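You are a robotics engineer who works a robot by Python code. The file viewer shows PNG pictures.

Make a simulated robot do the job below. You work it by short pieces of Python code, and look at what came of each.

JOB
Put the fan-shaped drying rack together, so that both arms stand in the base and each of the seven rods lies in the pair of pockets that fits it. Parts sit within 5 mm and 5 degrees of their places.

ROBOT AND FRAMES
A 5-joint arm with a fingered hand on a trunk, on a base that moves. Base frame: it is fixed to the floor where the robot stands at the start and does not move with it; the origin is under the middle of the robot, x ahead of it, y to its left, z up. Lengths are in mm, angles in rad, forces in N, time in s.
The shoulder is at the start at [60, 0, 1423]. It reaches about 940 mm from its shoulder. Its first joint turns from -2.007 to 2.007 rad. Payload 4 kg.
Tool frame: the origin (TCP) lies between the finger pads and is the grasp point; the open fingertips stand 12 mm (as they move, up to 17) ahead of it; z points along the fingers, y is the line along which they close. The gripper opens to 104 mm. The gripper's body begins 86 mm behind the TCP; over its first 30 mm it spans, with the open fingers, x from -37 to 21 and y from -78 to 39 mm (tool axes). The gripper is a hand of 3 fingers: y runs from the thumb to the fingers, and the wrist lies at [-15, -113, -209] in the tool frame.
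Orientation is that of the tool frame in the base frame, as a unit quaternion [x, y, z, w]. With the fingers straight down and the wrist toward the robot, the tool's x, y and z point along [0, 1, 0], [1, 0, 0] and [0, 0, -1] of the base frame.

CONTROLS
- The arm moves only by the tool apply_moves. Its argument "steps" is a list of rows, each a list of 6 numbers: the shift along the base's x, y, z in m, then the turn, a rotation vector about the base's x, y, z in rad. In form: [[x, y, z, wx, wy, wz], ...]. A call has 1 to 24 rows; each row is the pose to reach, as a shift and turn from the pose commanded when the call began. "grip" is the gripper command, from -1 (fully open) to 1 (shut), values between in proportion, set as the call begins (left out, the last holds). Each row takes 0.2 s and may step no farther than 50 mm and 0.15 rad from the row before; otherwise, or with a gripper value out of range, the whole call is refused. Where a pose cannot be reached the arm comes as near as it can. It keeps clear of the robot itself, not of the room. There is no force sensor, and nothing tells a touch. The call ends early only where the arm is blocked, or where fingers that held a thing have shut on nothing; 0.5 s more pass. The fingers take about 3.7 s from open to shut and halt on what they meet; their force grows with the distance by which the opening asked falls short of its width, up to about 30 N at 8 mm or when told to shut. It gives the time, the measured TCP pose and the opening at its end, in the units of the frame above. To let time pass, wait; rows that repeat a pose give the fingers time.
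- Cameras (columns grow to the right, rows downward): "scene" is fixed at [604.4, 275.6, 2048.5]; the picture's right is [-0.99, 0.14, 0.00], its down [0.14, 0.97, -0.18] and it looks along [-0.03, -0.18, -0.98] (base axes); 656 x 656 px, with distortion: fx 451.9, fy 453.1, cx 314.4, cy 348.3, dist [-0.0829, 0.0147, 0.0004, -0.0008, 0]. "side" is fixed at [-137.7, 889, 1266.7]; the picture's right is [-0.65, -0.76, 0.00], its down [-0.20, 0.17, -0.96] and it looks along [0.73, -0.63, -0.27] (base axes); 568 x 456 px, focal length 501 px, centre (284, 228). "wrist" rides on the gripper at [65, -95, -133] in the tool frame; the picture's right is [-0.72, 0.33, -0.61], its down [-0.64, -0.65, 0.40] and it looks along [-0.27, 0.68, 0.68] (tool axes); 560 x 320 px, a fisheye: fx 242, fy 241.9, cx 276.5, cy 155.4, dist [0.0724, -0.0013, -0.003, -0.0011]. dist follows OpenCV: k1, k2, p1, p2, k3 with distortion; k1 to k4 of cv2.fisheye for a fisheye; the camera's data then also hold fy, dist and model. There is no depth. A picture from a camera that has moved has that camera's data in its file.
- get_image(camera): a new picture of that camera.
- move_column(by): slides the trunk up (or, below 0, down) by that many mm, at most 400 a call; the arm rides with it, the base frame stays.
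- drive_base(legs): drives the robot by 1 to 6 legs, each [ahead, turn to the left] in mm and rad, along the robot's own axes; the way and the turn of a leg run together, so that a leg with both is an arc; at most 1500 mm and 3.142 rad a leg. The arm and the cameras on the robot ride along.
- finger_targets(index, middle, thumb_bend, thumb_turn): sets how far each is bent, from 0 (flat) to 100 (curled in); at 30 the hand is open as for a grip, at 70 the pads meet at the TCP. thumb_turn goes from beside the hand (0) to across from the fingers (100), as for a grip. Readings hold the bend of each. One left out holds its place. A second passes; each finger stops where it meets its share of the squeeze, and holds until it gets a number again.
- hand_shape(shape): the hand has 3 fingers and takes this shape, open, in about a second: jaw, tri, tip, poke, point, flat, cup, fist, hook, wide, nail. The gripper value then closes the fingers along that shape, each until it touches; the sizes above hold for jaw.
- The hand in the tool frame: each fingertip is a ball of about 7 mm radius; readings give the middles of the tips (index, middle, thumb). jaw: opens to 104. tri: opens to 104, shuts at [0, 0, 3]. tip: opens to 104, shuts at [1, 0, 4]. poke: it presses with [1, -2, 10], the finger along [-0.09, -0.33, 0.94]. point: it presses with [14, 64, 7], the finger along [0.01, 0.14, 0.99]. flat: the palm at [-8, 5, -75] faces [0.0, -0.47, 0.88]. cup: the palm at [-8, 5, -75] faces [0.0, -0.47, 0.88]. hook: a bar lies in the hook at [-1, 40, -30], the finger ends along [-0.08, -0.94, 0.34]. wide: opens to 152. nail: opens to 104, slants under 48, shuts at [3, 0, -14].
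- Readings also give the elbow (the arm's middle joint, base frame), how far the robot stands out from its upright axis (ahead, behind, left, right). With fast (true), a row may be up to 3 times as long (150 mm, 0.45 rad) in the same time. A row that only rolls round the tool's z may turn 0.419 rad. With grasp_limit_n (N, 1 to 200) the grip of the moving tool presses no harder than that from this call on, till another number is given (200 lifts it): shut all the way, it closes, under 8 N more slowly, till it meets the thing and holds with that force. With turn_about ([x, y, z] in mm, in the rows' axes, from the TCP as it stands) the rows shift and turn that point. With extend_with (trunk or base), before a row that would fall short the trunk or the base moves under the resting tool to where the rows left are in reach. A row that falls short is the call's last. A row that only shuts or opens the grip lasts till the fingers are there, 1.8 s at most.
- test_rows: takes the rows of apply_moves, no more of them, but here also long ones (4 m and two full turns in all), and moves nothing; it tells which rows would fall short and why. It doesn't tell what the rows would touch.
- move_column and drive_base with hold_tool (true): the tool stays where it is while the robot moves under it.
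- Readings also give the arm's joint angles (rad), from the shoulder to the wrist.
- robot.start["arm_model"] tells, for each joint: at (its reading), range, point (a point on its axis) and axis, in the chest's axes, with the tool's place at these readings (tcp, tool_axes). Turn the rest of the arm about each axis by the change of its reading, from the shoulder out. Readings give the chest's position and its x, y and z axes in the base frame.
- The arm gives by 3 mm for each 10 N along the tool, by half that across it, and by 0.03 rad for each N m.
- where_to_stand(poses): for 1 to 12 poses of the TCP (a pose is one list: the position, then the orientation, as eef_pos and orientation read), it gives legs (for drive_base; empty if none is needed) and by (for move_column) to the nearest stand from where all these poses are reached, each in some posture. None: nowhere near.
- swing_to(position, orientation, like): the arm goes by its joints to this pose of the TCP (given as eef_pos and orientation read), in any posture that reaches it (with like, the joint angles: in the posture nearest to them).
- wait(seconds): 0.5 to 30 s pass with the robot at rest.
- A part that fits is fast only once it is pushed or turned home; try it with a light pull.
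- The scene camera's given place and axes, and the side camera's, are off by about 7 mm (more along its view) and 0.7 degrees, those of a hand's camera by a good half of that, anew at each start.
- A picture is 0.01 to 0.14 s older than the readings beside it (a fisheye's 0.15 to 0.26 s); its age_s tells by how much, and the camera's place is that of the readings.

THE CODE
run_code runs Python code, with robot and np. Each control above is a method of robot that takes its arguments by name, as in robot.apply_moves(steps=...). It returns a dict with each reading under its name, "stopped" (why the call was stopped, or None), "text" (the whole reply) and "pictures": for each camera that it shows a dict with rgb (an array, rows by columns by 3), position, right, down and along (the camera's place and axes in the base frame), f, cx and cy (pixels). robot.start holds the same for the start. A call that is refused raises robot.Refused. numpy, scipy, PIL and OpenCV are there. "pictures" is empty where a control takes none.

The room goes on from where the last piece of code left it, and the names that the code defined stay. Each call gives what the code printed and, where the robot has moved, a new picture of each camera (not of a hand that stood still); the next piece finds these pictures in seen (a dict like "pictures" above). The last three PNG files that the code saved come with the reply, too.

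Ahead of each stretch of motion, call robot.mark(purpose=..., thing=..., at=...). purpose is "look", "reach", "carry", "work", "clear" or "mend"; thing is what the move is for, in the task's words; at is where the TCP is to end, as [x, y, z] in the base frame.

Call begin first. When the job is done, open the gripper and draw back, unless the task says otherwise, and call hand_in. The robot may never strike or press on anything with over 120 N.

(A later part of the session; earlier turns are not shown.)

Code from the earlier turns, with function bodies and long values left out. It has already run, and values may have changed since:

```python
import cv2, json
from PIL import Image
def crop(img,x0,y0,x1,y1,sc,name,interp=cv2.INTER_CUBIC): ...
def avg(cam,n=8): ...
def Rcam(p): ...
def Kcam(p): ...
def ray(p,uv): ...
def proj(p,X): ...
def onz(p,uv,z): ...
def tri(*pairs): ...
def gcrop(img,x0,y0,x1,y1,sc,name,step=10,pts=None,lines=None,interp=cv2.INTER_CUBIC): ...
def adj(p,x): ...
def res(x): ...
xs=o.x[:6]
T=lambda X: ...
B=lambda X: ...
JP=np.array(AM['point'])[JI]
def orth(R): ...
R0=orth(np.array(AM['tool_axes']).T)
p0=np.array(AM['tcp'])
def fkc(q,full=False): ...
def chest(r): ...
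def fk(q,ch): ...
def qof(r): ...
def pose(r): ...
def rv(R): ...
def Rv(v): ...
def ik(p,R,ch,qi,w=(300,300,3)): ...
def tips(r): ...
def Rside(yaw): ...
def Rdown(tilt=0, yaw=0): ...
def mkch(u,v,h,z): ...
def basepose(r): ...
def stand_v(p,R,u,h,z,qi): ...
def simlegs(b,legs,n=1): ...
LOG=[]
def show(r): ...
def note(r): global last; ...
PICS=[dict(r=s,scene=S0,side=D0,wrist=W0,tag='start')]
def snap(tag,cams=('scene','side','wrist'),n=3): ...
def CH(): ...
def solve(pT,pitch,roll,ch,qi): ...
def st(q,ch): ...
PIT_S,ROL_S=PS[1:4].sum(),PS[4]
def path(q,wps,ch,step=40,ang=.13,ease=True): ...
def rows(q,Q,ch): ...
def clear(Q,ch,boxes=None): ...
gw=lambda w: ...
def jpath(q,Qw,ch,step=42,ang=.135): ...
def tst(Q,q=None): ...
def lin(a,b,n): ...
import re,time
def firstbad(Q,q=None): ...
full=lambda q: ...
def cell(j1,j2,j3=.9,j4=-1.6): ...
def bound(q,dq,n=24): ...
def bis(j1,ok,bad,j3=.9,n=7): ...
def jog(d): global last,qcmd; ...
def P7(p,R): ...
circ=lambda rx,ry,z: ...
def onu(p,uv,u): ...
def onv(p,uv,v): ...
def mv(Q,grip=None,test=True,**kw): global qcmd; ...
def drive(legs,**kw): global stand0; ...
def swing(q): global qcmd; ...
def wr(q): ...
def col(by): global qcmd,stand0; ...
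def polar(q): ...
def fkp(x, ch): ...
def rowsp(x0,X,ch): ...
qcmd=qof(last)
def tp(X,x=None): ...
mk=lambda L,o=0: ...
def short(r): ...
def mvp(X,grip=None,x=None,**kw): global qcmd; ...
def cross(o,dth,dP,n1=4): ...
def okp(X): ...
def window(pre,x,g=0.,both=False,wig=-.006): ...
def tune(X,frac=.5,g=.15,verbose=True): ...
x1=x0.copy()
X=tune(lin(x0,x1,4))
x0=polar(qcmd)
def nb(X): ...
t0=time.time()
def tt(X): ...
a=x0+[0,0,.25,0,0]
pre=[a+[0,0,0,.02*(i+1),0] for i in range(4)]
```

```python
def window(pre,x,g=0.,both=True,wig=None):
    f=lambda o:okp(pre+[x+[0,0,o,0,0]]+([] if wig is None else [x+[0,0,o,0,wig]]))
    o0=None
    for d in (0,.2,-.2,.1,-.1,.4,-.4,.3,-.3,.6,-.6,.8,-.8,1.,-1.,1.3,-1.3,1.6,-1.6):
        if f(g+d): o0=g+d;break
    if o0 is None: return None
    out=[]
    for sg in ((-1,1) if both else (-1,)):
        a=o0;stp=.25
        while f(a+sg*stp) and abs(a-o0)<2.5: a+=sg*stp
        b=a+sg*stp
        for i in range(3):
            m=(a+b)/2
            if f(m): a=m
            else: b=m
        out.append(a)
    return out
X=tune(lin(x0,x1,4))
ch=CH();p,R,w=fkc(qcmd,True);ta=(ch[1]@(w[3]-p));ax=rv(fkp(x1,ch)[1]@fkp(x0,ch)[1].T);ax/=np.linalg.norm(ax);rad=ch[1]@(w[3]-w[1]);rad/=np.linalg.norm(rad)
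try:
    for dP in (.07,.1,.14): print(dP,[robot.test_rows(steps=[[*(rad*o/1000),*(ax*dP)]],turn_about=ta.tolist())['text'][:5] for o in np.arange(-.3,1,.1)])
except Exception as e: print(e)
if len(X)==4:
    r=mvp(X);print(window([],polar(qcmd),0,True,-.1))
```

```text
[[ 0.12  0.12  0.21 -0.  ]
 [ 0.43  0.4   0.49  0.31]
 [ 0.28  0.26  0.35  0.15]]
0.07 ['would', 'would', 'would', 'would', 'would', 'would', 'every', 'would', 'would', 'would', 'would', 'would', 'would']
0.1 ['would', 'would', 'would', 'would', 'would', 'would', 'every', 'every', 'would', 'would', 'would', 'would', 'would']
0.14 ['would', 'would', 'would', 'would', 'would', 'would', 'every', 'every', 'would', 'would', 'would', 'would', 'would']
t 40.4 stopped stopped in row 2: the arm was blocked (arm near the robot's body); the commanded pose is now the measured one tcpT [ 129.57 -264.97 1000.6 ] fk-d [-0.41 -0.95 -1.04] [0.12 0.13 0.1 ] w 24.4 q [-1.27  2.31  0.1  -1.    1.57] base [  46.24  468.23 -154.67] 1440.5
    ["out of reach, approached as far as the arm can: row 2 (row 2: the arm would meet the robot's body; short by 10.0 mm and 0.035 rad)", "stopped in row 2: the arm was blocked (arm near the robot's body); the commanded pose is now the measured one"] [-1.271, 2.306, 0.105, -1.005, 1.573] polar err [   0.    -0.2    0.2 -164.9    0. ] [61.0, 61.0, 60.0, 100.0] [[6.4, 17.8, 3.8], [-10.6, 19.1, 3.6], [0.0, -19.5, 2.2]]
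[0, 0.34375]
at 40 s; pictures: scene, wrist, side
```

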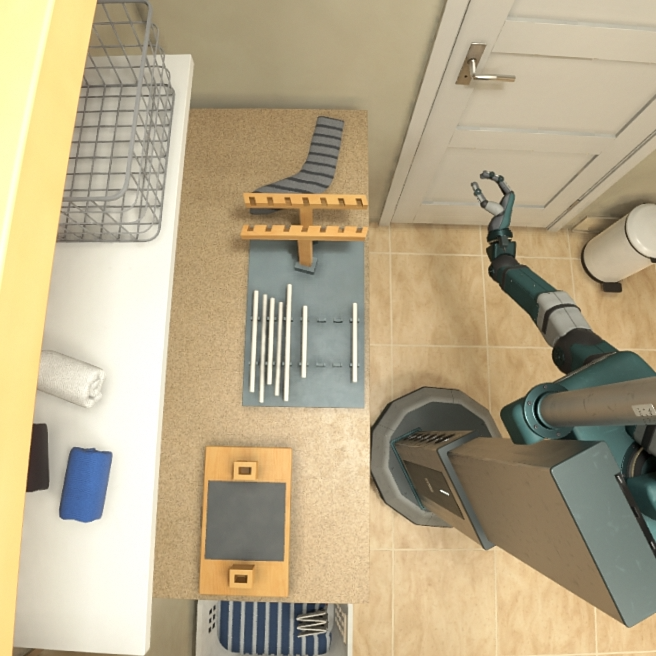

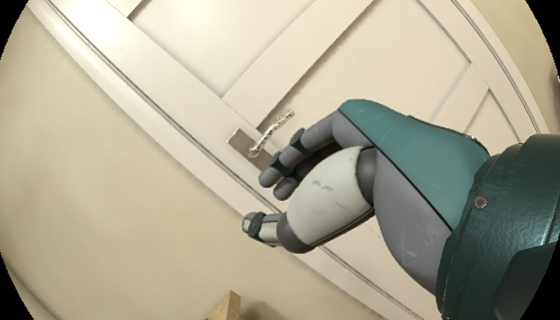

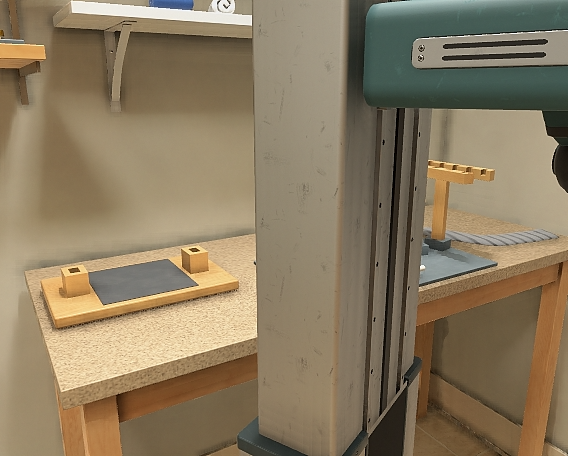

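```python
x0=polar(qcmd)
for d in (.005,.01,.02,.04): print(d,round(d*900),tp([x0+[0,-d,0,d,0]]))
for i in range(3):
    x0=polar(qcmd);r=mvp([x0+[0,-.005,0,.005,0]]);print(window([],polar(qcmd),0,True,-.1))
    if short(r): break
```

```text
0.005 4 r1 robot's body 4.0
0.01 9 r1 robot's body 8.0
0.02 18 r1 robot's body 17.0
0.04 36 r1 robot's body 34.0
t 40.7 stopped None tcpT [ 129.59 -265.07 1000.3 ] fk-d [-0.45 -0.78 -1.38] [0.18 0.14 0.1 ] w 24.4 q [-1.27  2.31  0.11 -1.    1.57] base [  46.28  468.04 -154.67] 1440.5
    ["out of reach, approached as far as the arm can: row 1 (row 1: the arm would meet the robot's body; short by 4.0 mm and 0.0 rad)"] [-1.271, 2.306, 0.106, -1.005, 1.573] polar err [ 0.   4.5  0.  -4.   0. ] [61.0, 61.0, 60.0, 100.0] [[6.4, 17.8, 3.8], [-10.6, 19.1, 3.6], [0.0, -19.5, 2.2]]
[0.07500000000000001, 0.41875]
at 41 s; pictures: scene, wrist, side
```

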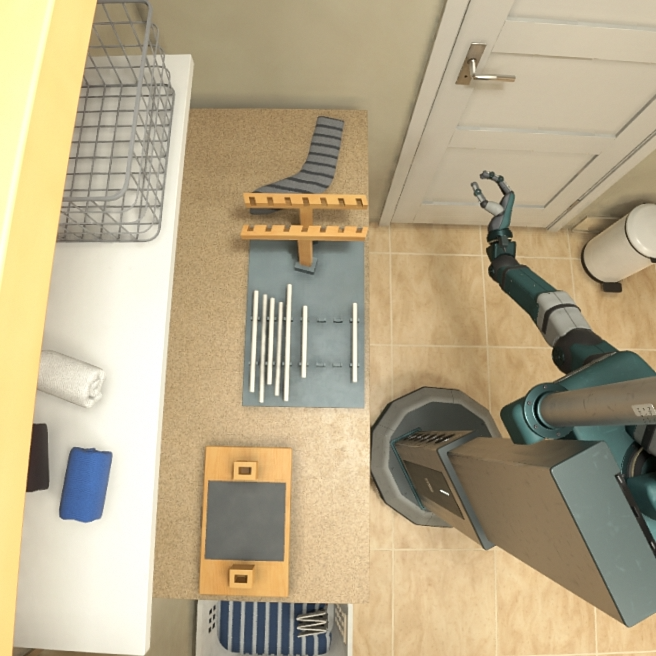

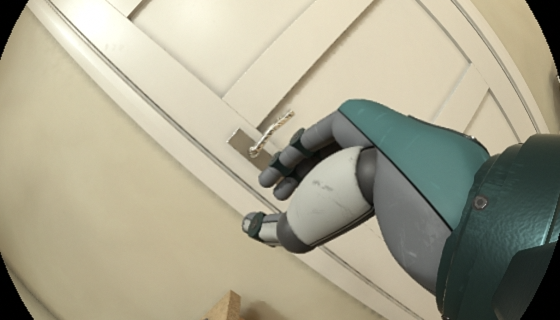

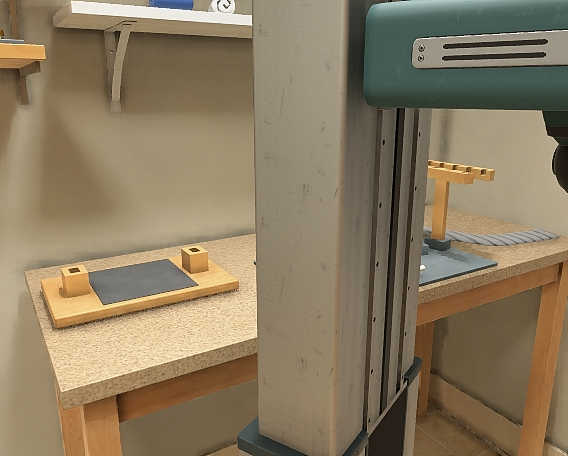

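```python
r=col(6);print(short(r));print(window([],polar(qcmd),0,True,-.1))
```

```text
t 41.4 stopped the arm was blocked (arm near the robot's body); the commanded pose is now the measured one tcpT [ 129.52 -265.28 1000.  ] fk-d [-0.26 -1.49  0.09] [0.08 0.12 0.1 ] w 24.4 q [-1.27  2.3   0.11 -1.    1.57] base [  46.29  467.94 -154.67] 1440.3
   dz -0.2 dw [0.99 0.98 0.  ] [-1.271, 2.304, 0.106, -1.005, 1.573] [-955.0, 35.0]
["stopped: the arm was blocked (arm near the robot's body); the commanded pose is now the measured one"]
[-0.2625, -0.012500000000000011]
at 41 s; pictures: scene, wrist, side
```

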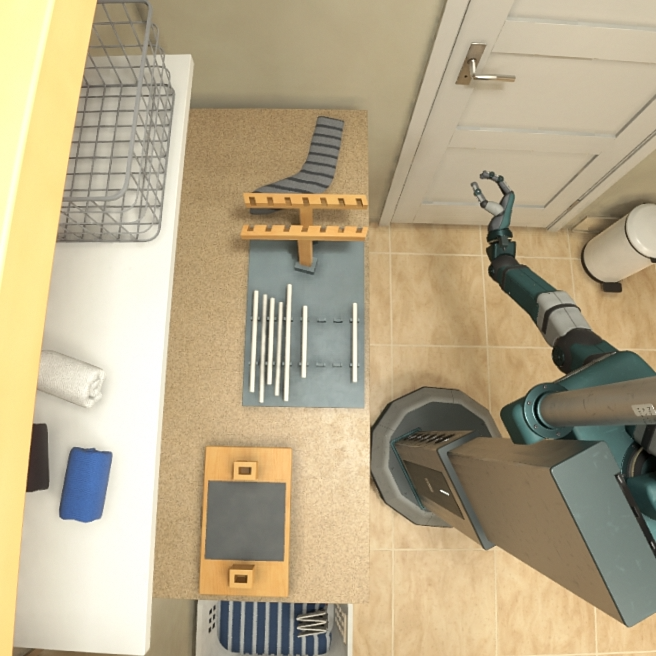

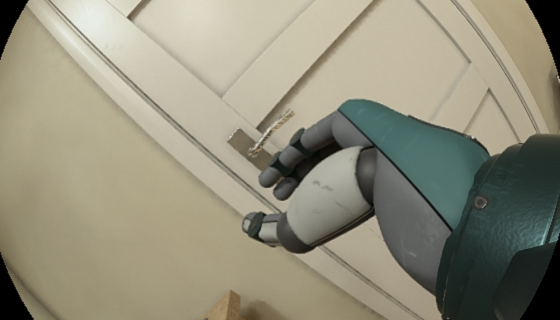

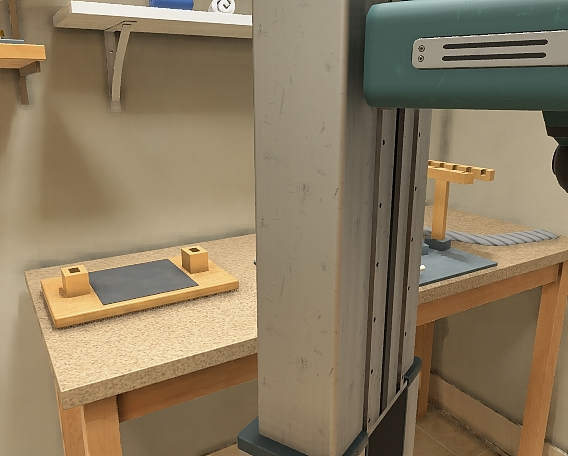

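```python
def tpk(rw,**kw):
    try: return 'every row' in robot.test_rows(steps=rw,**kw)['text']
    except robot.Refused: return False
def wrow(d,o=0.):
    # one row about the wrist point; d = change of (J1, wrist angle, -, pitch, roll), o = radial change
    ch=CH();x0=polar(qcmd);x1=x0+np.array(d,float)+[0,0,o,0,0]
    (p,R),(p1,R1)=fkp(x0,ch),fkp(x1,ch)
    return np.r_[((p1+R1@WT)-(p+R@WT))/1000,rv(R1@R.T)].tolist(),(R@WT).tolist()
WT=R0.T@(JP[3]-p0)
def win1(d,g=0.):
    d=np.array(d,float)
    def f(o):
        a,ta=wrow(d,o);return tpk([a,wrow(d+[0,0,0,0,-.1],o)[0]],turn_about=ta)
    o0=None
    for e in (0,.15,-.15,.3,-.3,.07,-.07,.22,-.22,.45,-.45,.37,-.37,.6,-.6,.75,-.75,.9,-.9,1.1,-1.1):
        if f(g+e): o0=g+e;break
    if o0 is None: return None
    out=[]
    for sg in (-1,1):
        a=o0;stp=.2
        while f(a+sg*stp) and abs(a-o0)<2.5: a+=sg*stp
        b=a+sg*stp
        for i in range(3):
            m=(a+b)/2
            if f(m): a=m
            else: b=m
        out.append(round(a,3))
    return out
STEPS=[]
def step1(d,o,**kw):
    global qcmd,last
    a,ta=wrow(d,o);q=qcmd.copy();t0=last['time']
    r=robot.apply_moves(steps=[a],turn_about=ta,**kw);last=r;LOG.append({k:v for k,v in r.items() if k!='pictures'});qcmd=qof(r)
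    e=(polar(qcmd)-polar(q)-d)*[1000,1000,1,1000,1000]-[0,0,o,0,0]
    st_='BLOCK' if r['stopped'] else 'short' if short(r) else 'ok'
    STEPS.append((q,np.array(d),o,qcmd.copy(),st_))
    print(r['time'],st_,qcmd.tolist(),'o %.2f'%o,'err',e.round(2),r['trunk travel left (down, up)'][1]);return st_
def onom(d):
    q=qcmd+[0,0,-d[1]/.511,0,0];return wr(q)[2]-wr(qcmd)[2]
for i in range(5):
    d=np.array([0,.004,0,0,0]);w=win1(d,onom(d));print(w,round(onom(d),2),end=' ')
    if w is None: break
    step1(d,np.mean(w))
    if qcmd[2]<.068: break
```

```text
[np.float64(-0.453), np.float64(-0.128)] -0.15 42.0 ok [-1.271, 2.307, 0.094, -0.997, 1.573] o -0.29 err [ 0.   -0.87  0.05 -1.    0.  ] 35.0
[np.float64(-0.095), np.float64(0.255)] -0.17 42.5 ok [-1.271, 2.307, 0.089, -0.99, 1.573] o 0.08 err [ 0.   -1.45 -0.19  2.    0.  ] 35.0
[np.float64(-0.427), np.float64(0.248)] -0.18 43.1 ok [-1.271, 2.299, 0.099, -0.993, 1.573] o -0.09 err [ 0.   -1.11  0.3  -1.    0.  ] 35.0
[np.float64(-0.513), np.float64(0.187)] -0.16 43.9 ok [-1.271, 2.313, 0.063, -0.97, 1.573] o -0.16 err [ 0.    0.39 -0.67  1.    0.  ] 35.0
at 44 s; pictures: scene, wrist, side
```

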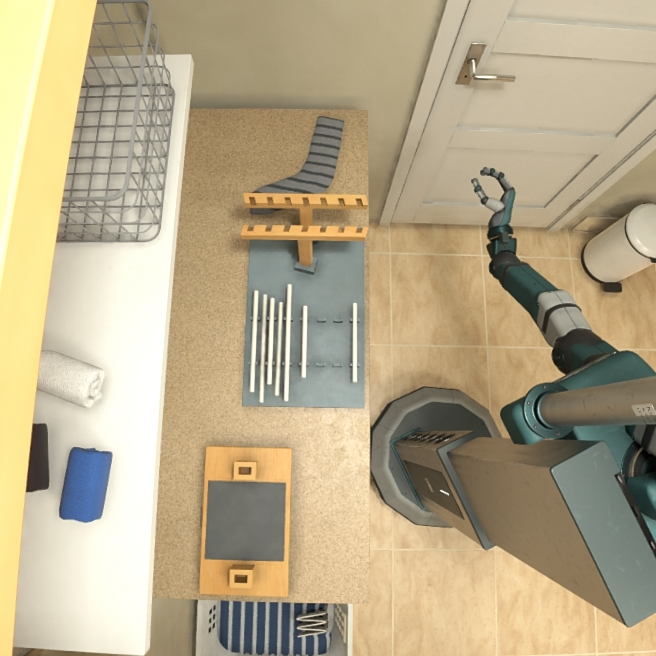

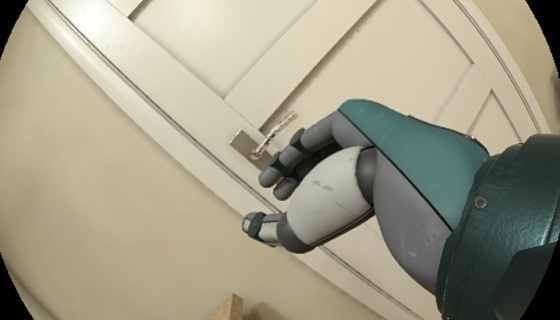

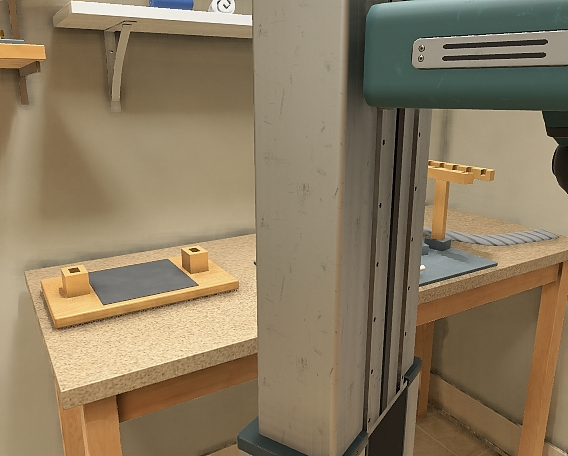

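```python
print(wr(qcmd))
for d in ([0,0,0,0,0],[0,.006,0,0,0],[0,.012,0,0,0],[0,.02,0,0,0],[0,-.006,0,0,0],[0,0,0,.14,0],[0,0,0,-.14,0],[.03,0,0,0,0],[.06,0,0,0,0],[-.03,0,0,0,0],[-.06,0,0,0,0]):
    print(d,win1(d,onom(np.array(d))))
```

```text
[ 497.65 -486.77  696.13]
[0, 0, 0, 0, 0] [np.float64(-0.475), np.float64(0.05)]
[0, 0.006, 0, 0, 0] [np.float64(-0.797), np.float64(-0.247)]
[0, 0.012, 0, 0, 0] [np.float64(-3.443), np.float64(-0.518)]
[0, 0.02, 0, 0, 0] [np.float64(-1.891), np.float64(-1.041)]
[0, -0.006, 0, 0, 0] [np.float64(-0.152), np.float64(0.373)]
[0, 0, 0, 0.14, 0] [np.float64(-0.35), np.float64(0.175)]
[0, 0, 0, -0.14, 0] [np.float64(-0.325), np.float64(0.2)]
[0.03, 0, 0, 0, 0] [np.float64(-0.35), np.float64(0.325)]
[0.06, 0, 0, 0, 0] [np.float64(-0.225), np.float64(0.75)]
[-0.03, 0, 0, 0, 0] [np.float64(-0.325), np.float64(-0.075)]
[-0.06, 0, 0, 0, 0] None
at 44 s; pictures: scene, wrist, side
```

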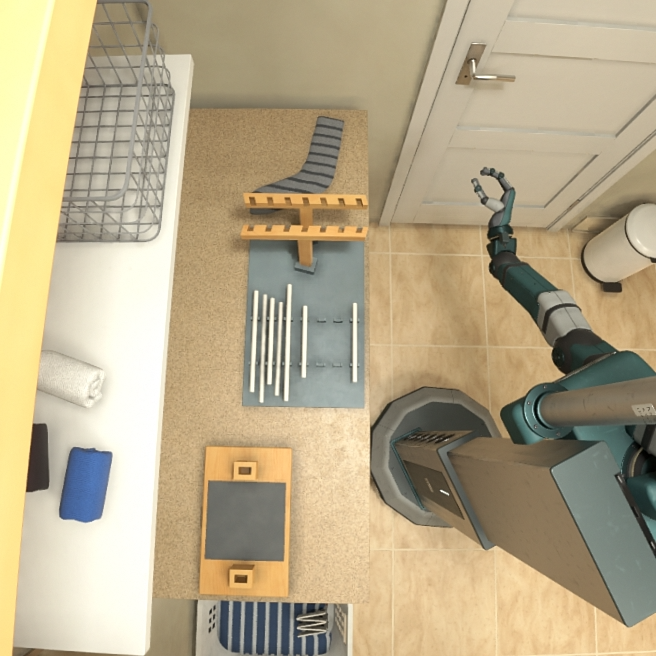

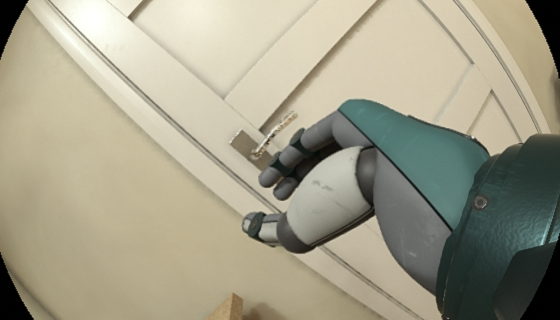

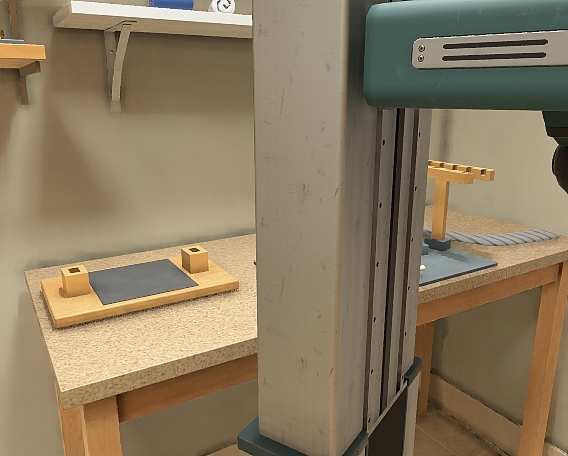

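```python
d=np.array([.05,.017,0,0,0]);w=win1(d,-1.5);print(w)
step1(d,max(np.mean(w),w[1]-1.2))
for d in ([0,0,0,0,0],[0,.004,0,0,0],[0,.008,0,0,0],[0,.012,0,0,0],[0,-.004,0,0,0],[0,-.008,0,0,0],[0,0,0,.14,0],[.02,0,0,0,0],[.04,0,0,0,0],[-.03,0,0,0,0]):
    print(d,win1(d,-.5))
```

```text
[-1.475, -0.225]
44.4 ok [-1.222, 2.304, 0.047, -0.946, 1.573] o -0.85 err [-1.    0.17  0.41 -1.    0.  ] 35.0
[0, 0, 0, 0, 0] [-3.275, 0.325]
[0, 0.004, 0, 0, 0] [-3.275, 0.05]
[0, 0.008, 0, 0, 0] [-3.275, -0.225]
[0, 0.012, 0, 0, 0] None
[0, -0.004, 0, 0, 0] [-3.275, 0.475]
[0, -0.008, 0, 0, 0] [-0.15, 0.725]
[0, 0, 0, 0.14, 0] [-3.275, 0.325]
[0.02, 0, 0, 0, 0] [-3.275, 0.5]
[0.04, 0, 0, 0, 0] [0.375, 0.775]
[-0.03, 0, 0, 0, 0] [-3.275, 0.0]
at 44 s; pictures: scene, wrist, side
```

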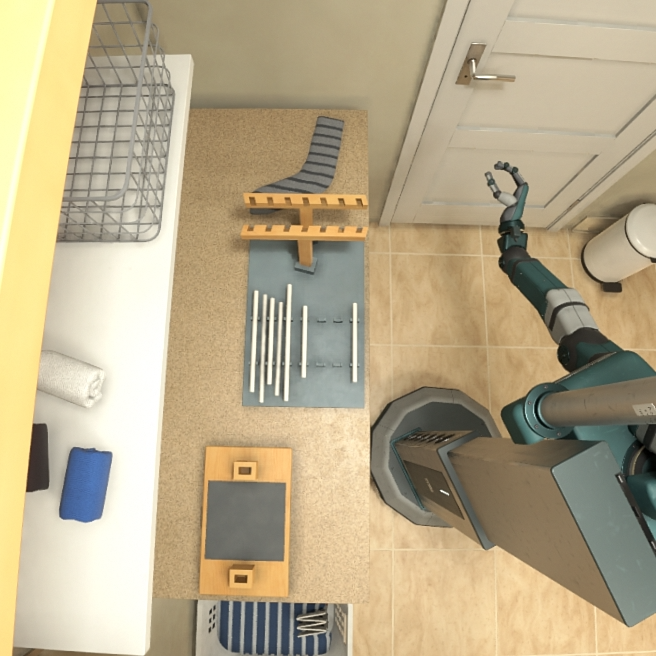

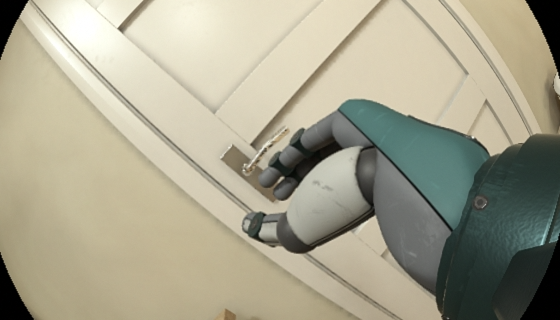

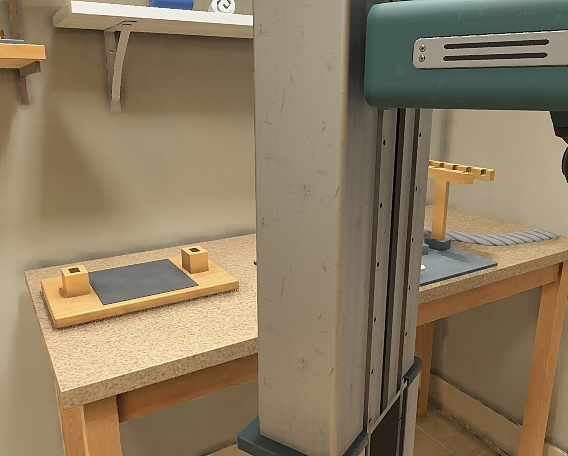

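```python
def thwin(o=-1.):
    def f(t):
        d=np.array([0,t,0,0,0.]);a,ta=wrow(d,o);return tpk([a,wrow(d+[0,0,0,0,-.1],o)[0]],turn_about=ta)
    return [t for t in range(-20,40,2) if f(t/1000)]
for i in range(3):
    tw=thwin();print(tw)
    if not tw: break
    d=np.array([0,(tw[0]+2)/1000,0,(PIT_S-polar(qcmd)[3])/(3-i),0])
    if step1(d,-1.)!='ok': break
print(thwin(),win1([0,0,0,0,0],-1.5))
```

```text
[-6, -4, -2, 0, 2, 4, 6, 8]
45.1 BLOCK [-1.222, 2.299, 0.056, -0.949, 1.573] o -1.00 err [  0.     4.4    1.26 -54.29   0.  ] 35.0
[-6, -4, -2, 0, 2, 4] [-3.7, 0.05]
at 45 s; pictures: scene, wrist, side
```

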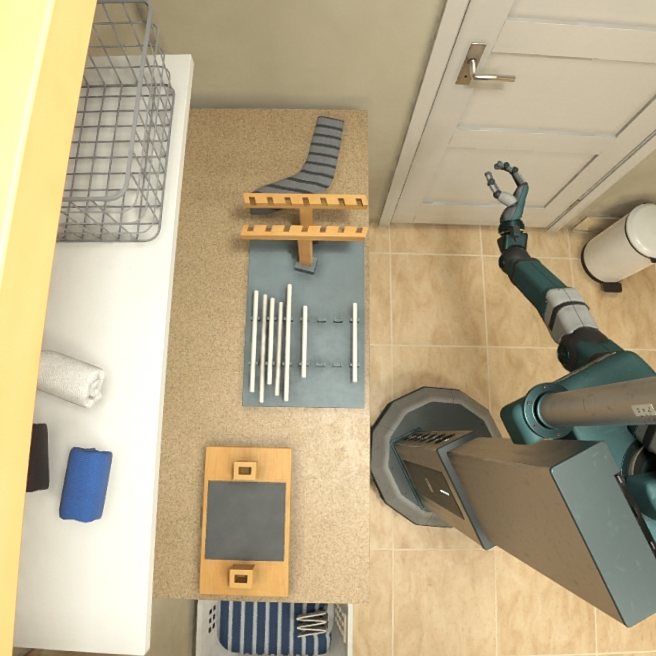

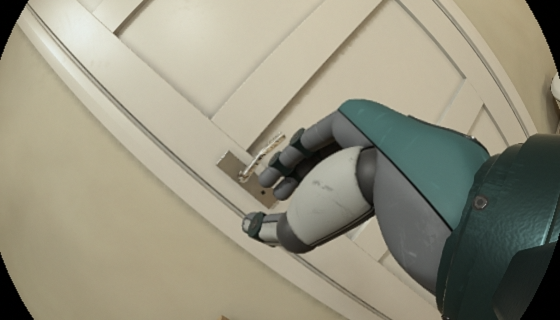

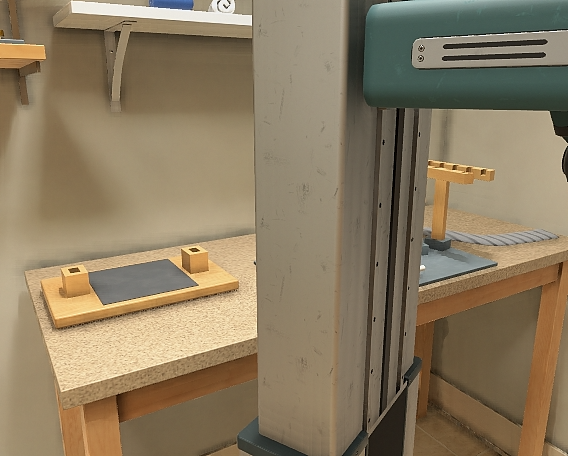

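```python
print(last['text'])
print(win1([0,-.004,0,.054,0],-1),win1([0,-.001,0,.054,0],-1))
for i in range(3):
    tw=thwin();print(tw)
    if not tw: break
    d=np.array([0,np.mean(tw)/1000,0,(PIT_S-polar(qcmd)[3])/(3-i),0])
    if step1(d,-1.)!='ok': break
print(thwin(),win1([0,0,0,0,0],-1.5))
```

```text
time: 45.1
eef_pos: [48.3, -298.4, 1017.7]
orientation: [0.595, -0.284, 0.643, 0.39]
width: 24.4
shape: jaw
bend: [61.0, 61.0, 60.0, 100.0]
fingertips: [[6.4, 17.8, 3.8], [-10.6, 19.1, 3.6], [0.0, -19.5, 2.2]]
joint angles: [-1.222, 2.299, 0.0, 0.056, 0.0, -0.949, 1.573]
elbow: [47.6, 213.6, 1186.7]
joints allow a turn about the tool's z of: [0.0, 0.0]
trunk travel left (down, up): [-955.0, 35.0]
robot x, y, heading: [122.1, 457.4, -2.864]
stands out: [346.0, 286.0, 724.0, 326.0]
chest position: [121.7, 455.9, 1439.2]
chest axes: [[-0.9614, -0.2753, 0.0], [0.2753, -0.9614, -0.0004], [0.0001, -0.0004, 1.0]]
stopped in row 1: the arm was blocked (arm near the robot's body); the commanded pose is now the measured one
[-3.575, 0.325] [-3.55, 0.15]
[-6, -4, -2, 0, 2, 4]
45.7 ok [-1.222, 2.311, 0.038, -0.892, 1.576] o -1.00 err [ 0.   -1.8   0.47 -3.96  3.  ] 35.0
[-2, 0, 2, 4]
46.4 BLOCK [-1.222, 2.304, 0.049, -0.895, 1.576] o -1.00 err [  0.     0.38   1.33 -55.93   0.  ] 35.0
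[-6, -4, -2] None
at 46 s; pictures: scene, wrist, side
```

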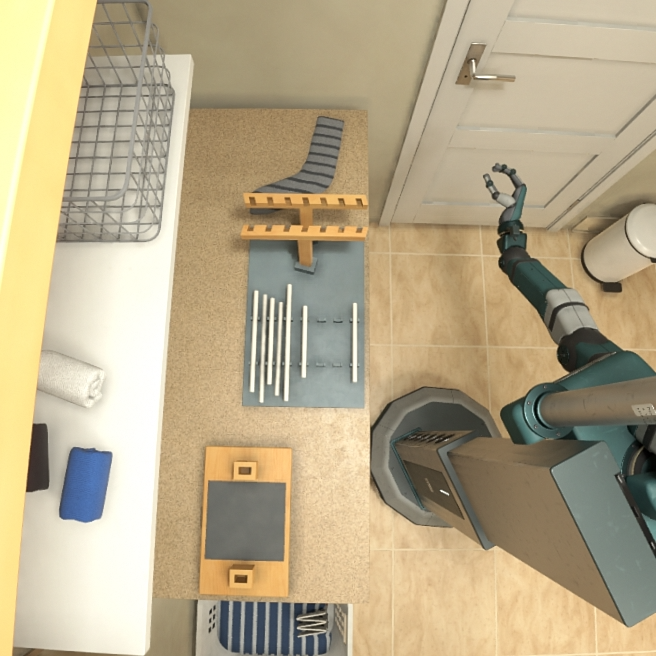

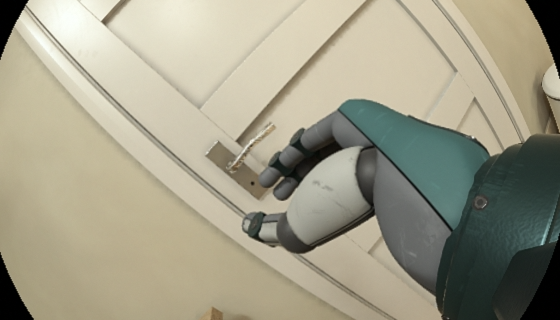

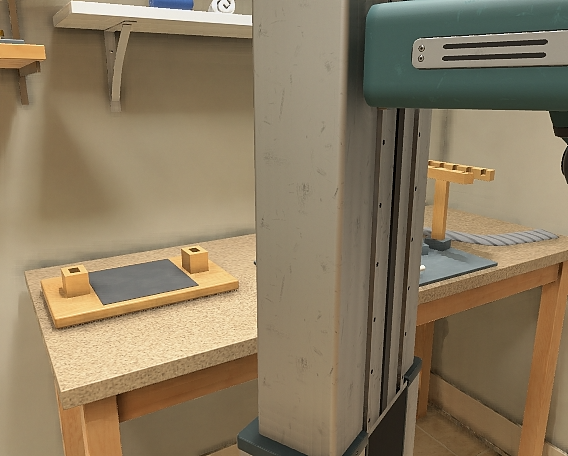

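```python
def tseq(D,o=-1.):
    rw=[wrow(d,o)[0] for d in D];t=robot.test_rows(steps=rw,turn_about=wrow(D[0],o)[1])['text'].split('\n')[0];return t
t0=time.time()
print('      '+''.join(str(abs(t)%10) for t in range(-16,12)))
for dj in (-.06,-.04,-.02,-.01,0,.01,.02):
    print('%5.2f'%dj,''.join('o' if 'every' in tseq([[dj,t/1000,0,0,0],[dj,t/1000,0,0,-.1]]) else '.' for t in range(-16,12)))
print(tseq([[0,-.003-.002*i,0,0,-.1*(i%2==0)] for i in range(16)])[:130])
print(tseq([[0,-.004,0,0,-.1*(i%2==0)] for i in range(16)])[:130])
print(tseq([[0,-.004,0,0,-.1*(i+1)] for i in range(16)])[:130])
print(time.time()-t0)
```

```text
6543210987654321012345678901
-0.06 ............................
-0.04 ............................
-0.02 ............................
-0.01 ..........ooo...............
 0.00 ..........ooooo.............
 0.01 ..........ooooooo...........
 0.02 ..........oooooooo..........
would fall short: row 4, 5, 6, 7, 8, 9, 10, 11, 12, 13, 14, 15, 16 (row 4: the arm would meet the robot's body; short by 2.0 mm an
every row is in reach
every row is in reach
32.19882392883301
at 46 s; pictures: scene, wrist, side
```

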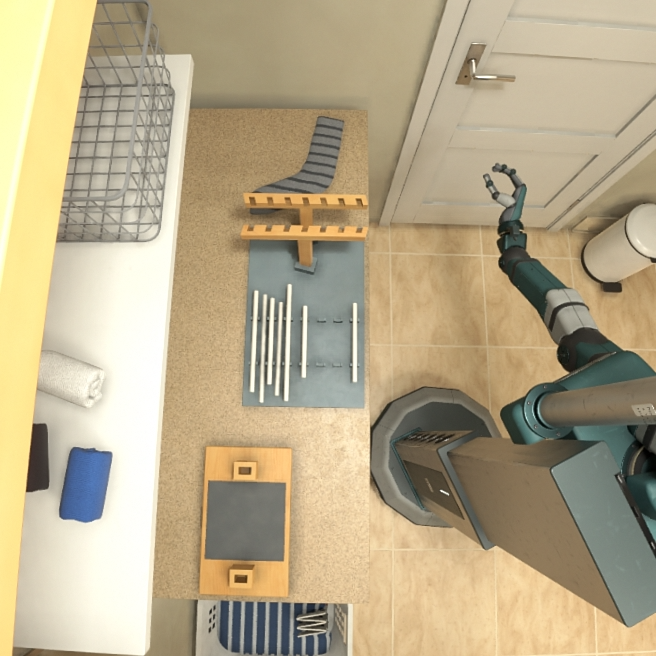

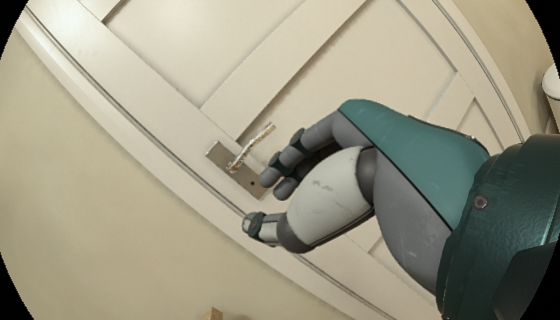

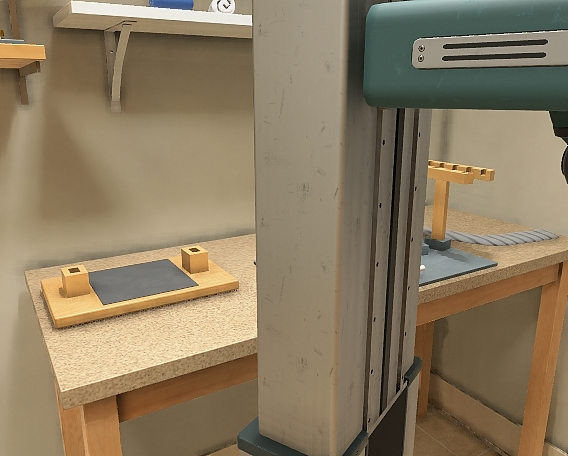

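```python
DMIN=wr(np.array([0,2.3,.038,0,0]))[2]
def ocl(e=.15): return DMIN-wr(qcmd)[2]-e
def thw(d=(0,0,0,0,0),o=None,g=0):
    d=np.array(d,float);o=ocl() if o is None else o
    f=lambda t:'every' in tseq([d+[0,t/1000,0,0,0],d+[0,t/1000,0,0,-.1]],o)
    for e in (0,-3,3,-6,6,-9,9,-12,12):
        if f(g+e):
            a=b=g+e
            while f(a-1) and a>-40: a-=1
            while f(b+1) and b<40: b+=1
            return a,b
for i in range(3):
    d=np.array([.008 if i==0 else 0,0,0,(PIT_S-polar(qcmd)[3])/(3-i),0]);tw=thw(d);print(tw,end=' ')
    if not tw: break
    d[1]=np.mean(tw)/1000
    s_=step1(d,ocl());print('    resid',[o for o in np.arange(-3.8,-2,.2).round(1) if 'every' in tseq([[0,0,0,0,0]],o)][:1])
print(thw())
```

```text
(-6, 0) 47.4 ok [-1.215, 2.309, 0.045, -0.862, 1.578] o -0.48 err [-1.    0.04  0.36 -3.62  2.  ] 35.0
    resid []
(-2, 1) 48.1 ok [-1.215, 2.313, 0.042, -0.827, 1.58] o -0.36 err [ 0.   -1.97  0.27 -3.43  2.  ] 35.0
    resid []
(-2, 1) 48.8 ok [-1.215, 2.304, 0.059, -0.791, 1.574] o -0.27 err [ 0.    0.81  0.76  1.13 -6.  ] 35.0
    resid []
(-2, 2)
at 49 s; pictures: scene, wrist, side
```

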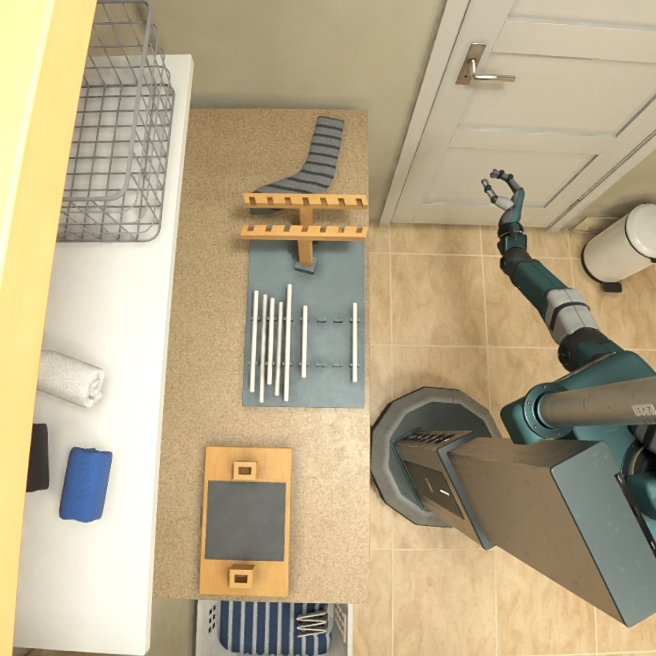

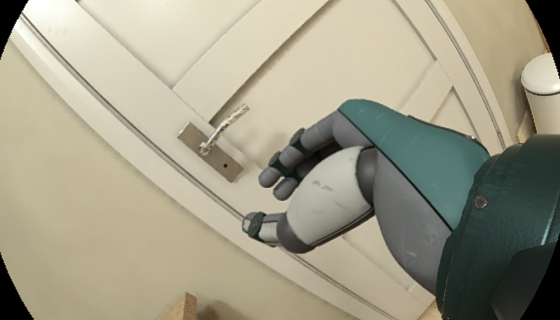

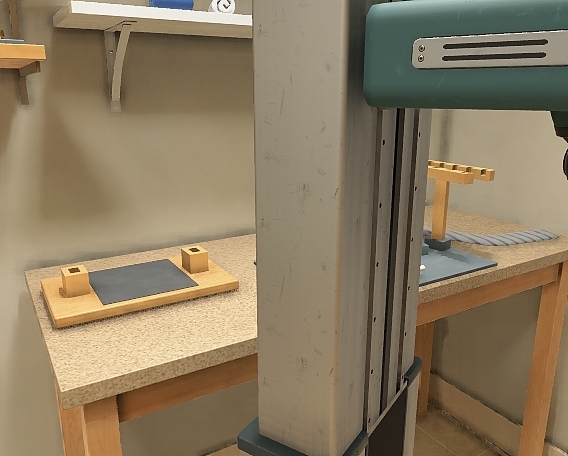

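```python
def map2(os_=(1.6,1.2,.9,.6,.3,0,-.5,-1,-1.5,-2),ts=range(-14,13,2)):
    print('      '+''.join('%3d'%t for t in ts))
    for o in os_:
        print('%5.2f '%o+''.join('  o' if 'every' in tseq([[0,t/1000,0,0,0],[0,t/1000,0,0,-.1]],o) else '  .' for t in ts))
map2()
for o in (-2,-5,-8,8): print(o,tseq([[0,0,0,0,0]],o)[:120])
print([l['trunk travel left (down, up)'] for l in LOG[-10:]],[l['chest position'][2] for l in LOG[-10:]])
```

```text
-14-12-10 -8 -6 -4 -2  0  2  4  6  8 10 12
 1.60   .  .  .  .  .  .  o  o  .  .  .  .  .  .
 1.20   .  .  .  .  .  .  o  o  .  .  .  .  .  .
 0.90   .  .  .  .  .  o  o  o  o  .  .  .  .  .
 0.60   .  .  .  .  .  .  o  o  o  .  .  .  .  .
 0.30   .  .  .  .  .  .  o  o  o  .  .  .  .  .
 0.00   .  .  .  .  .  .  o  o  o  .  .  .  .  .
-0.50   .  .  .  .  .  .  o  o  o  .  .  .  .  .
-1.00   .  .  .  .  .  .  .  o  .  .  .  .  .  .
-1.50   .  .  .  .  .  .  .  .  .  .  .  .  .  .
-2.00   .  .  .  .  .  .  .  .  .  .  .  .  .  .
-2 would fall short: row 1 (row 1: joint 3 at its end (1 is at the shoulder); short by 4.0 mm and 0.0 rad; the last pose is
-5 would fall short: row 1 (row 1: joint 3 at its end (1 is at the shoulder); short by 7.0 mm and 0.0 rad; the last pose is
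-8 would fall short: row 1 (row 1: joint 3 at its end (1 is at the shoulder); short by 10.0 mm and 0.0 rad; the last pose i
8 would fall short: row 1 (row 1: joint 3 at its end (1 is at the shoulder); short by 6.0 mm and 0.0 rad; the last pose is
[[-955.0, 35.0], [-955.0, 35.0], [-955.0, 35.0], [-955.0, 35.0], [-955.0, 35.0], [-955.0, 35.0], [-955.0, 35.0], [-955.0, 35.0], [-955.0, 35.0], [-955.0, 35.0]] [1440.3, 1440.3, 1440.3, 1442.4, 1439.2, 1439.3, 1439.3, 1439.3, 1439.3, 1439.3]
at 49 s; pictures: scene, wrist, side
```

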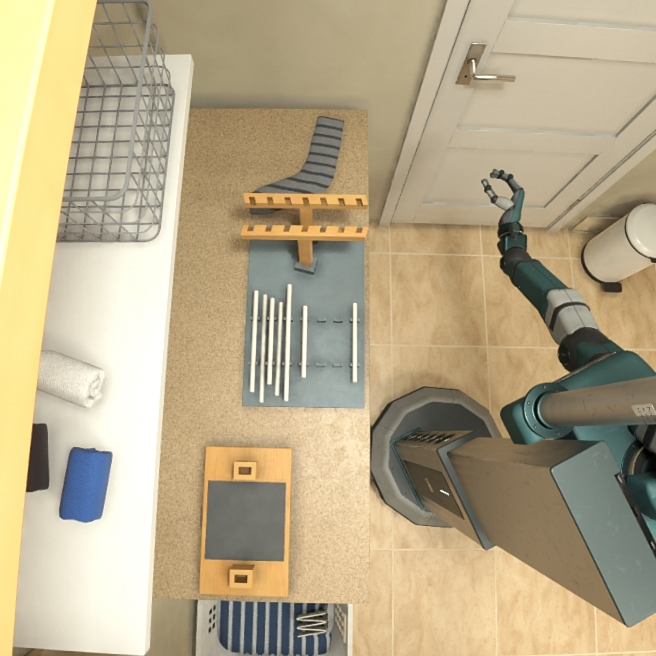

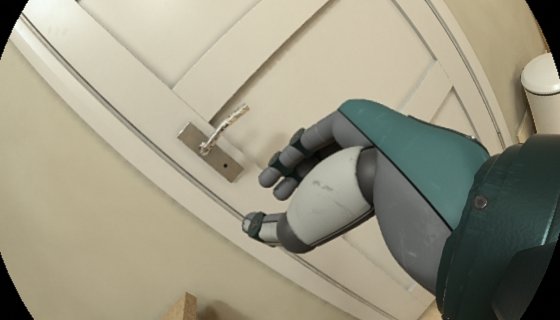

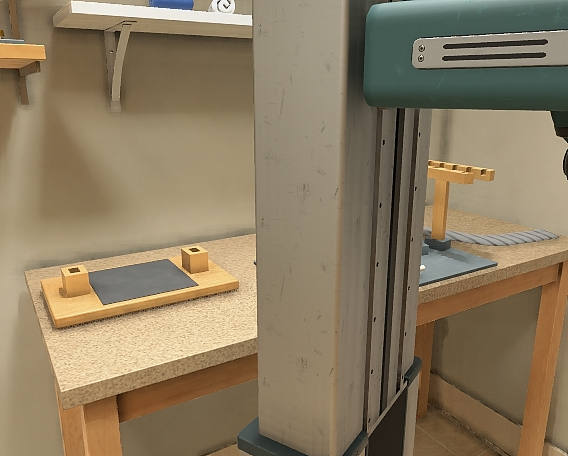

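```python
for o in (.9,0,0,0):
    tw=thw(o=o);print(tw,end=' ')
    if not tw or tw[0]>-2: break
    if step1([0,(tw[0]+.5)/1000,0,0,0],o)!='ok': break
print(thw(o=0))
```

```text
(-4, 3) 49.4 ok [-1.215, 2.318, 0.035, -0.782, 1.574] o 0.90 err [ 0.    1.76 -1.6  -1.    0.  ] 35.0
(0, 4) (0, 4)
at 49 s; pictures: scene, wrist, side
```

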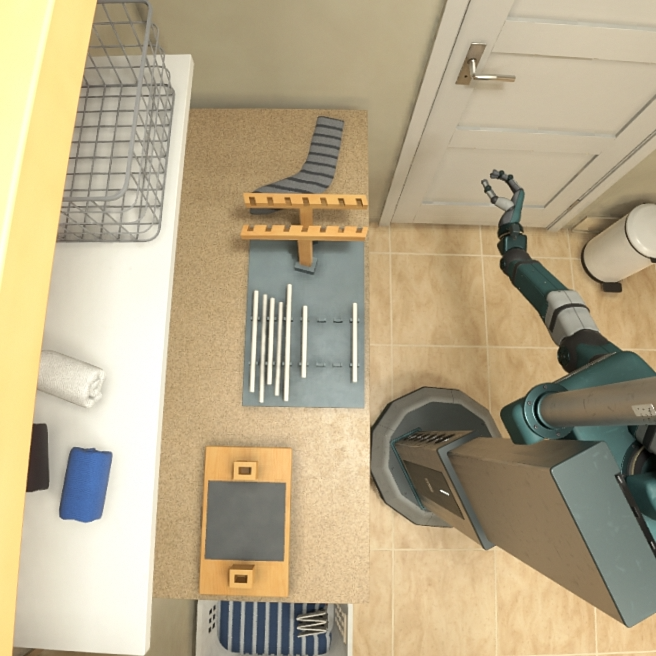

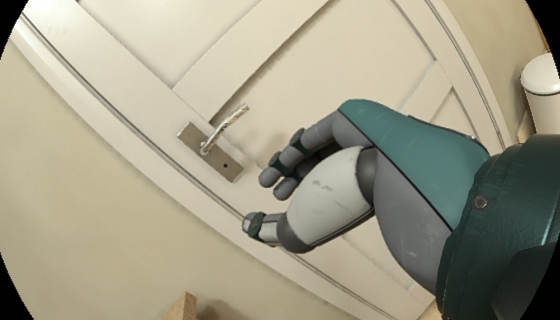

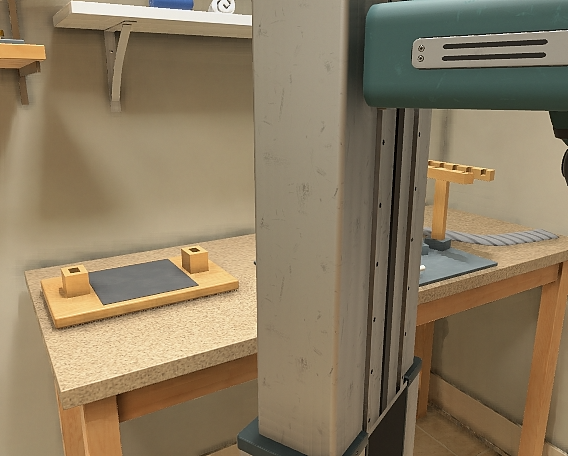

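```python
def col(by):
    global qcmd,last
    z0=last['eef_pos'][2];r=robot.move_column(by=float(by));last=r;LOG.append({k:v for k,v in r.items() if k!='pictures'});qcmd=qof(r)
    print(r['time'],'col',by,'BLOCK' if r['stopped'] else 'ok',short(r)[:1] if not r['stopped'] else '',qcmd.tolist(),'z',r['eef_pos'][2],round(r['eef_pos'][2]-z0,1),r['trunk travel left (down, up)'][1]);return not r['stopped']
for by in (2,3,4):
    try: ok=col(by)
    except robot.Refused as e: print(e);continue
    print('   ',thw(o=0))
    if not ok: break
```

```text
49.9 col 2 ok [] [-1.213, 2.309, 0.051, -0.789, 1.574] z 976.3 1.5 33.0
    (0, 4)
50.6 col 3 ok [] [-1.215, 2.316, 0.042, -0.785, 1.574] z 979.8 3.5 30.0
    (0, 4)
51.3 col 4 ok [] [-1.215, 2.314, 0.042, -0.785, 1.574] z 982.1 2.3 26.0
    (0, 4)
at 51 s; pictures: scene, wrist, side
```

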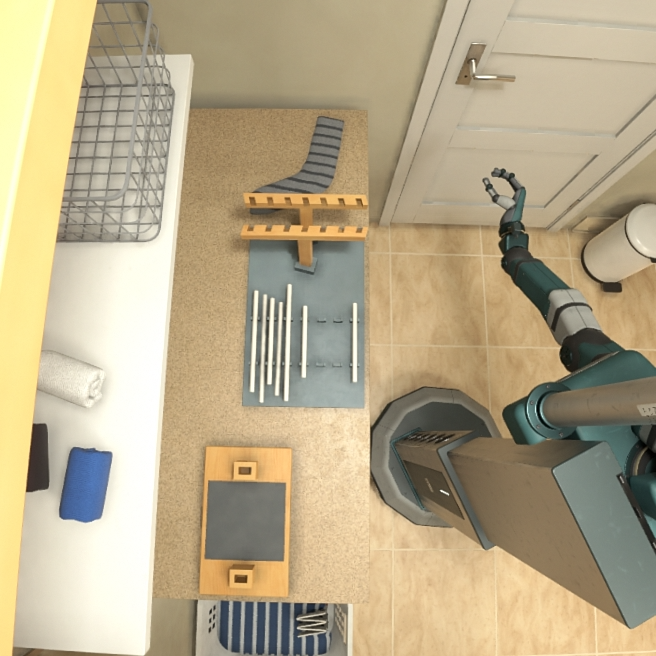

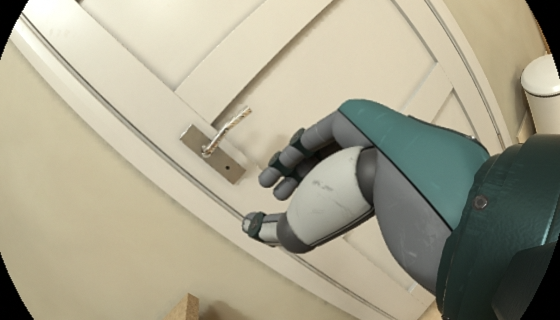

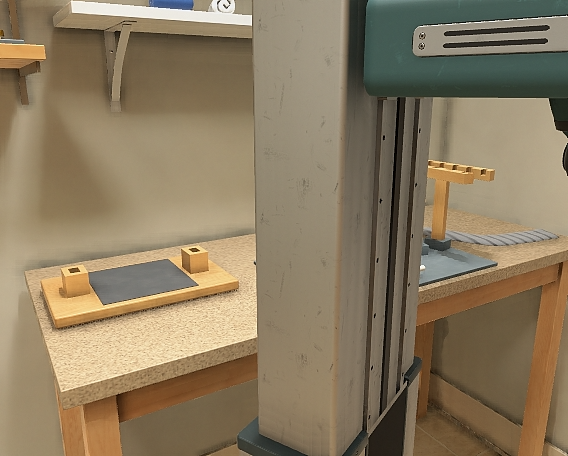

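```python
stand0=len(LOG)-1
d=snap('level',cams=('scene','wrist'))
def ortho(p,o,ax,ay,xr,yr,sc,name=None,step=20,pts=None):
    xs_=np.arange(xr[0],xr[1],1/sc);ys_=np.arange(yr[1],yr[0],-1/sc);gx,gy=np.meshgrid(xs_,ys_)
    X=o+gx.reshape(-1,1)*ax+gy.reshape(-1,1)*ay;uv=proj(p,X).astype(np.float32).reshape(*gx.shape,2)
    c=cv2.remap(p['rgb'],uv[...,0],uv[...,1],cv2.INTER_CUBIC)
    f=lambda a,b:(int(round((a-xr[0])*sc)),int(round((yr[1]-b)*sc)))
    if step:
        for a in range(int(np.ceil(xr[0]/step))*step,int(xr[1]),step):
            cv2.putText(c,str(a),(f(a,0)[0]-12,12),0,.35,(255,0,0),1)
            for b in range(int(np.ceil(yr[0]/step))*step,int(yr[1]),step): cv2.circle(c,f(a,b),1,(255,0,0),-1)
        for b in range(int(np.ceil(yr[0]/step))*step,int(yr[1]),step): cv2.putText(c,str(b),(2,f(0,b)[1]+4),0,.35,(255,0,0),1)
    for a,b in (pts if pts is not None else []): cv2.drawMarker(c,f(a,b),(0,0,255),cv2.MARKER_CROSS,9,1)
    if name: Image.fromarray(c).save(name)
    return c
byt=lambda t:[x for x in PICS if x['tag']==t][-1]
for d,n in ((byt('level'),'a.png'),(byt('unf'),'b.png')):
    p,R=pose(d['r']);ortho(adj(d['scene'],xs),p,R[:,2],R[:,1],(-280,40),(-170,80),3,n,pts=np.array(d['r']['fingertips'])[:,[2,1]].tolist()+[[WT[2],WT[1]]])
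```

```text
at 51 s; pictures: a.png, b.png
```

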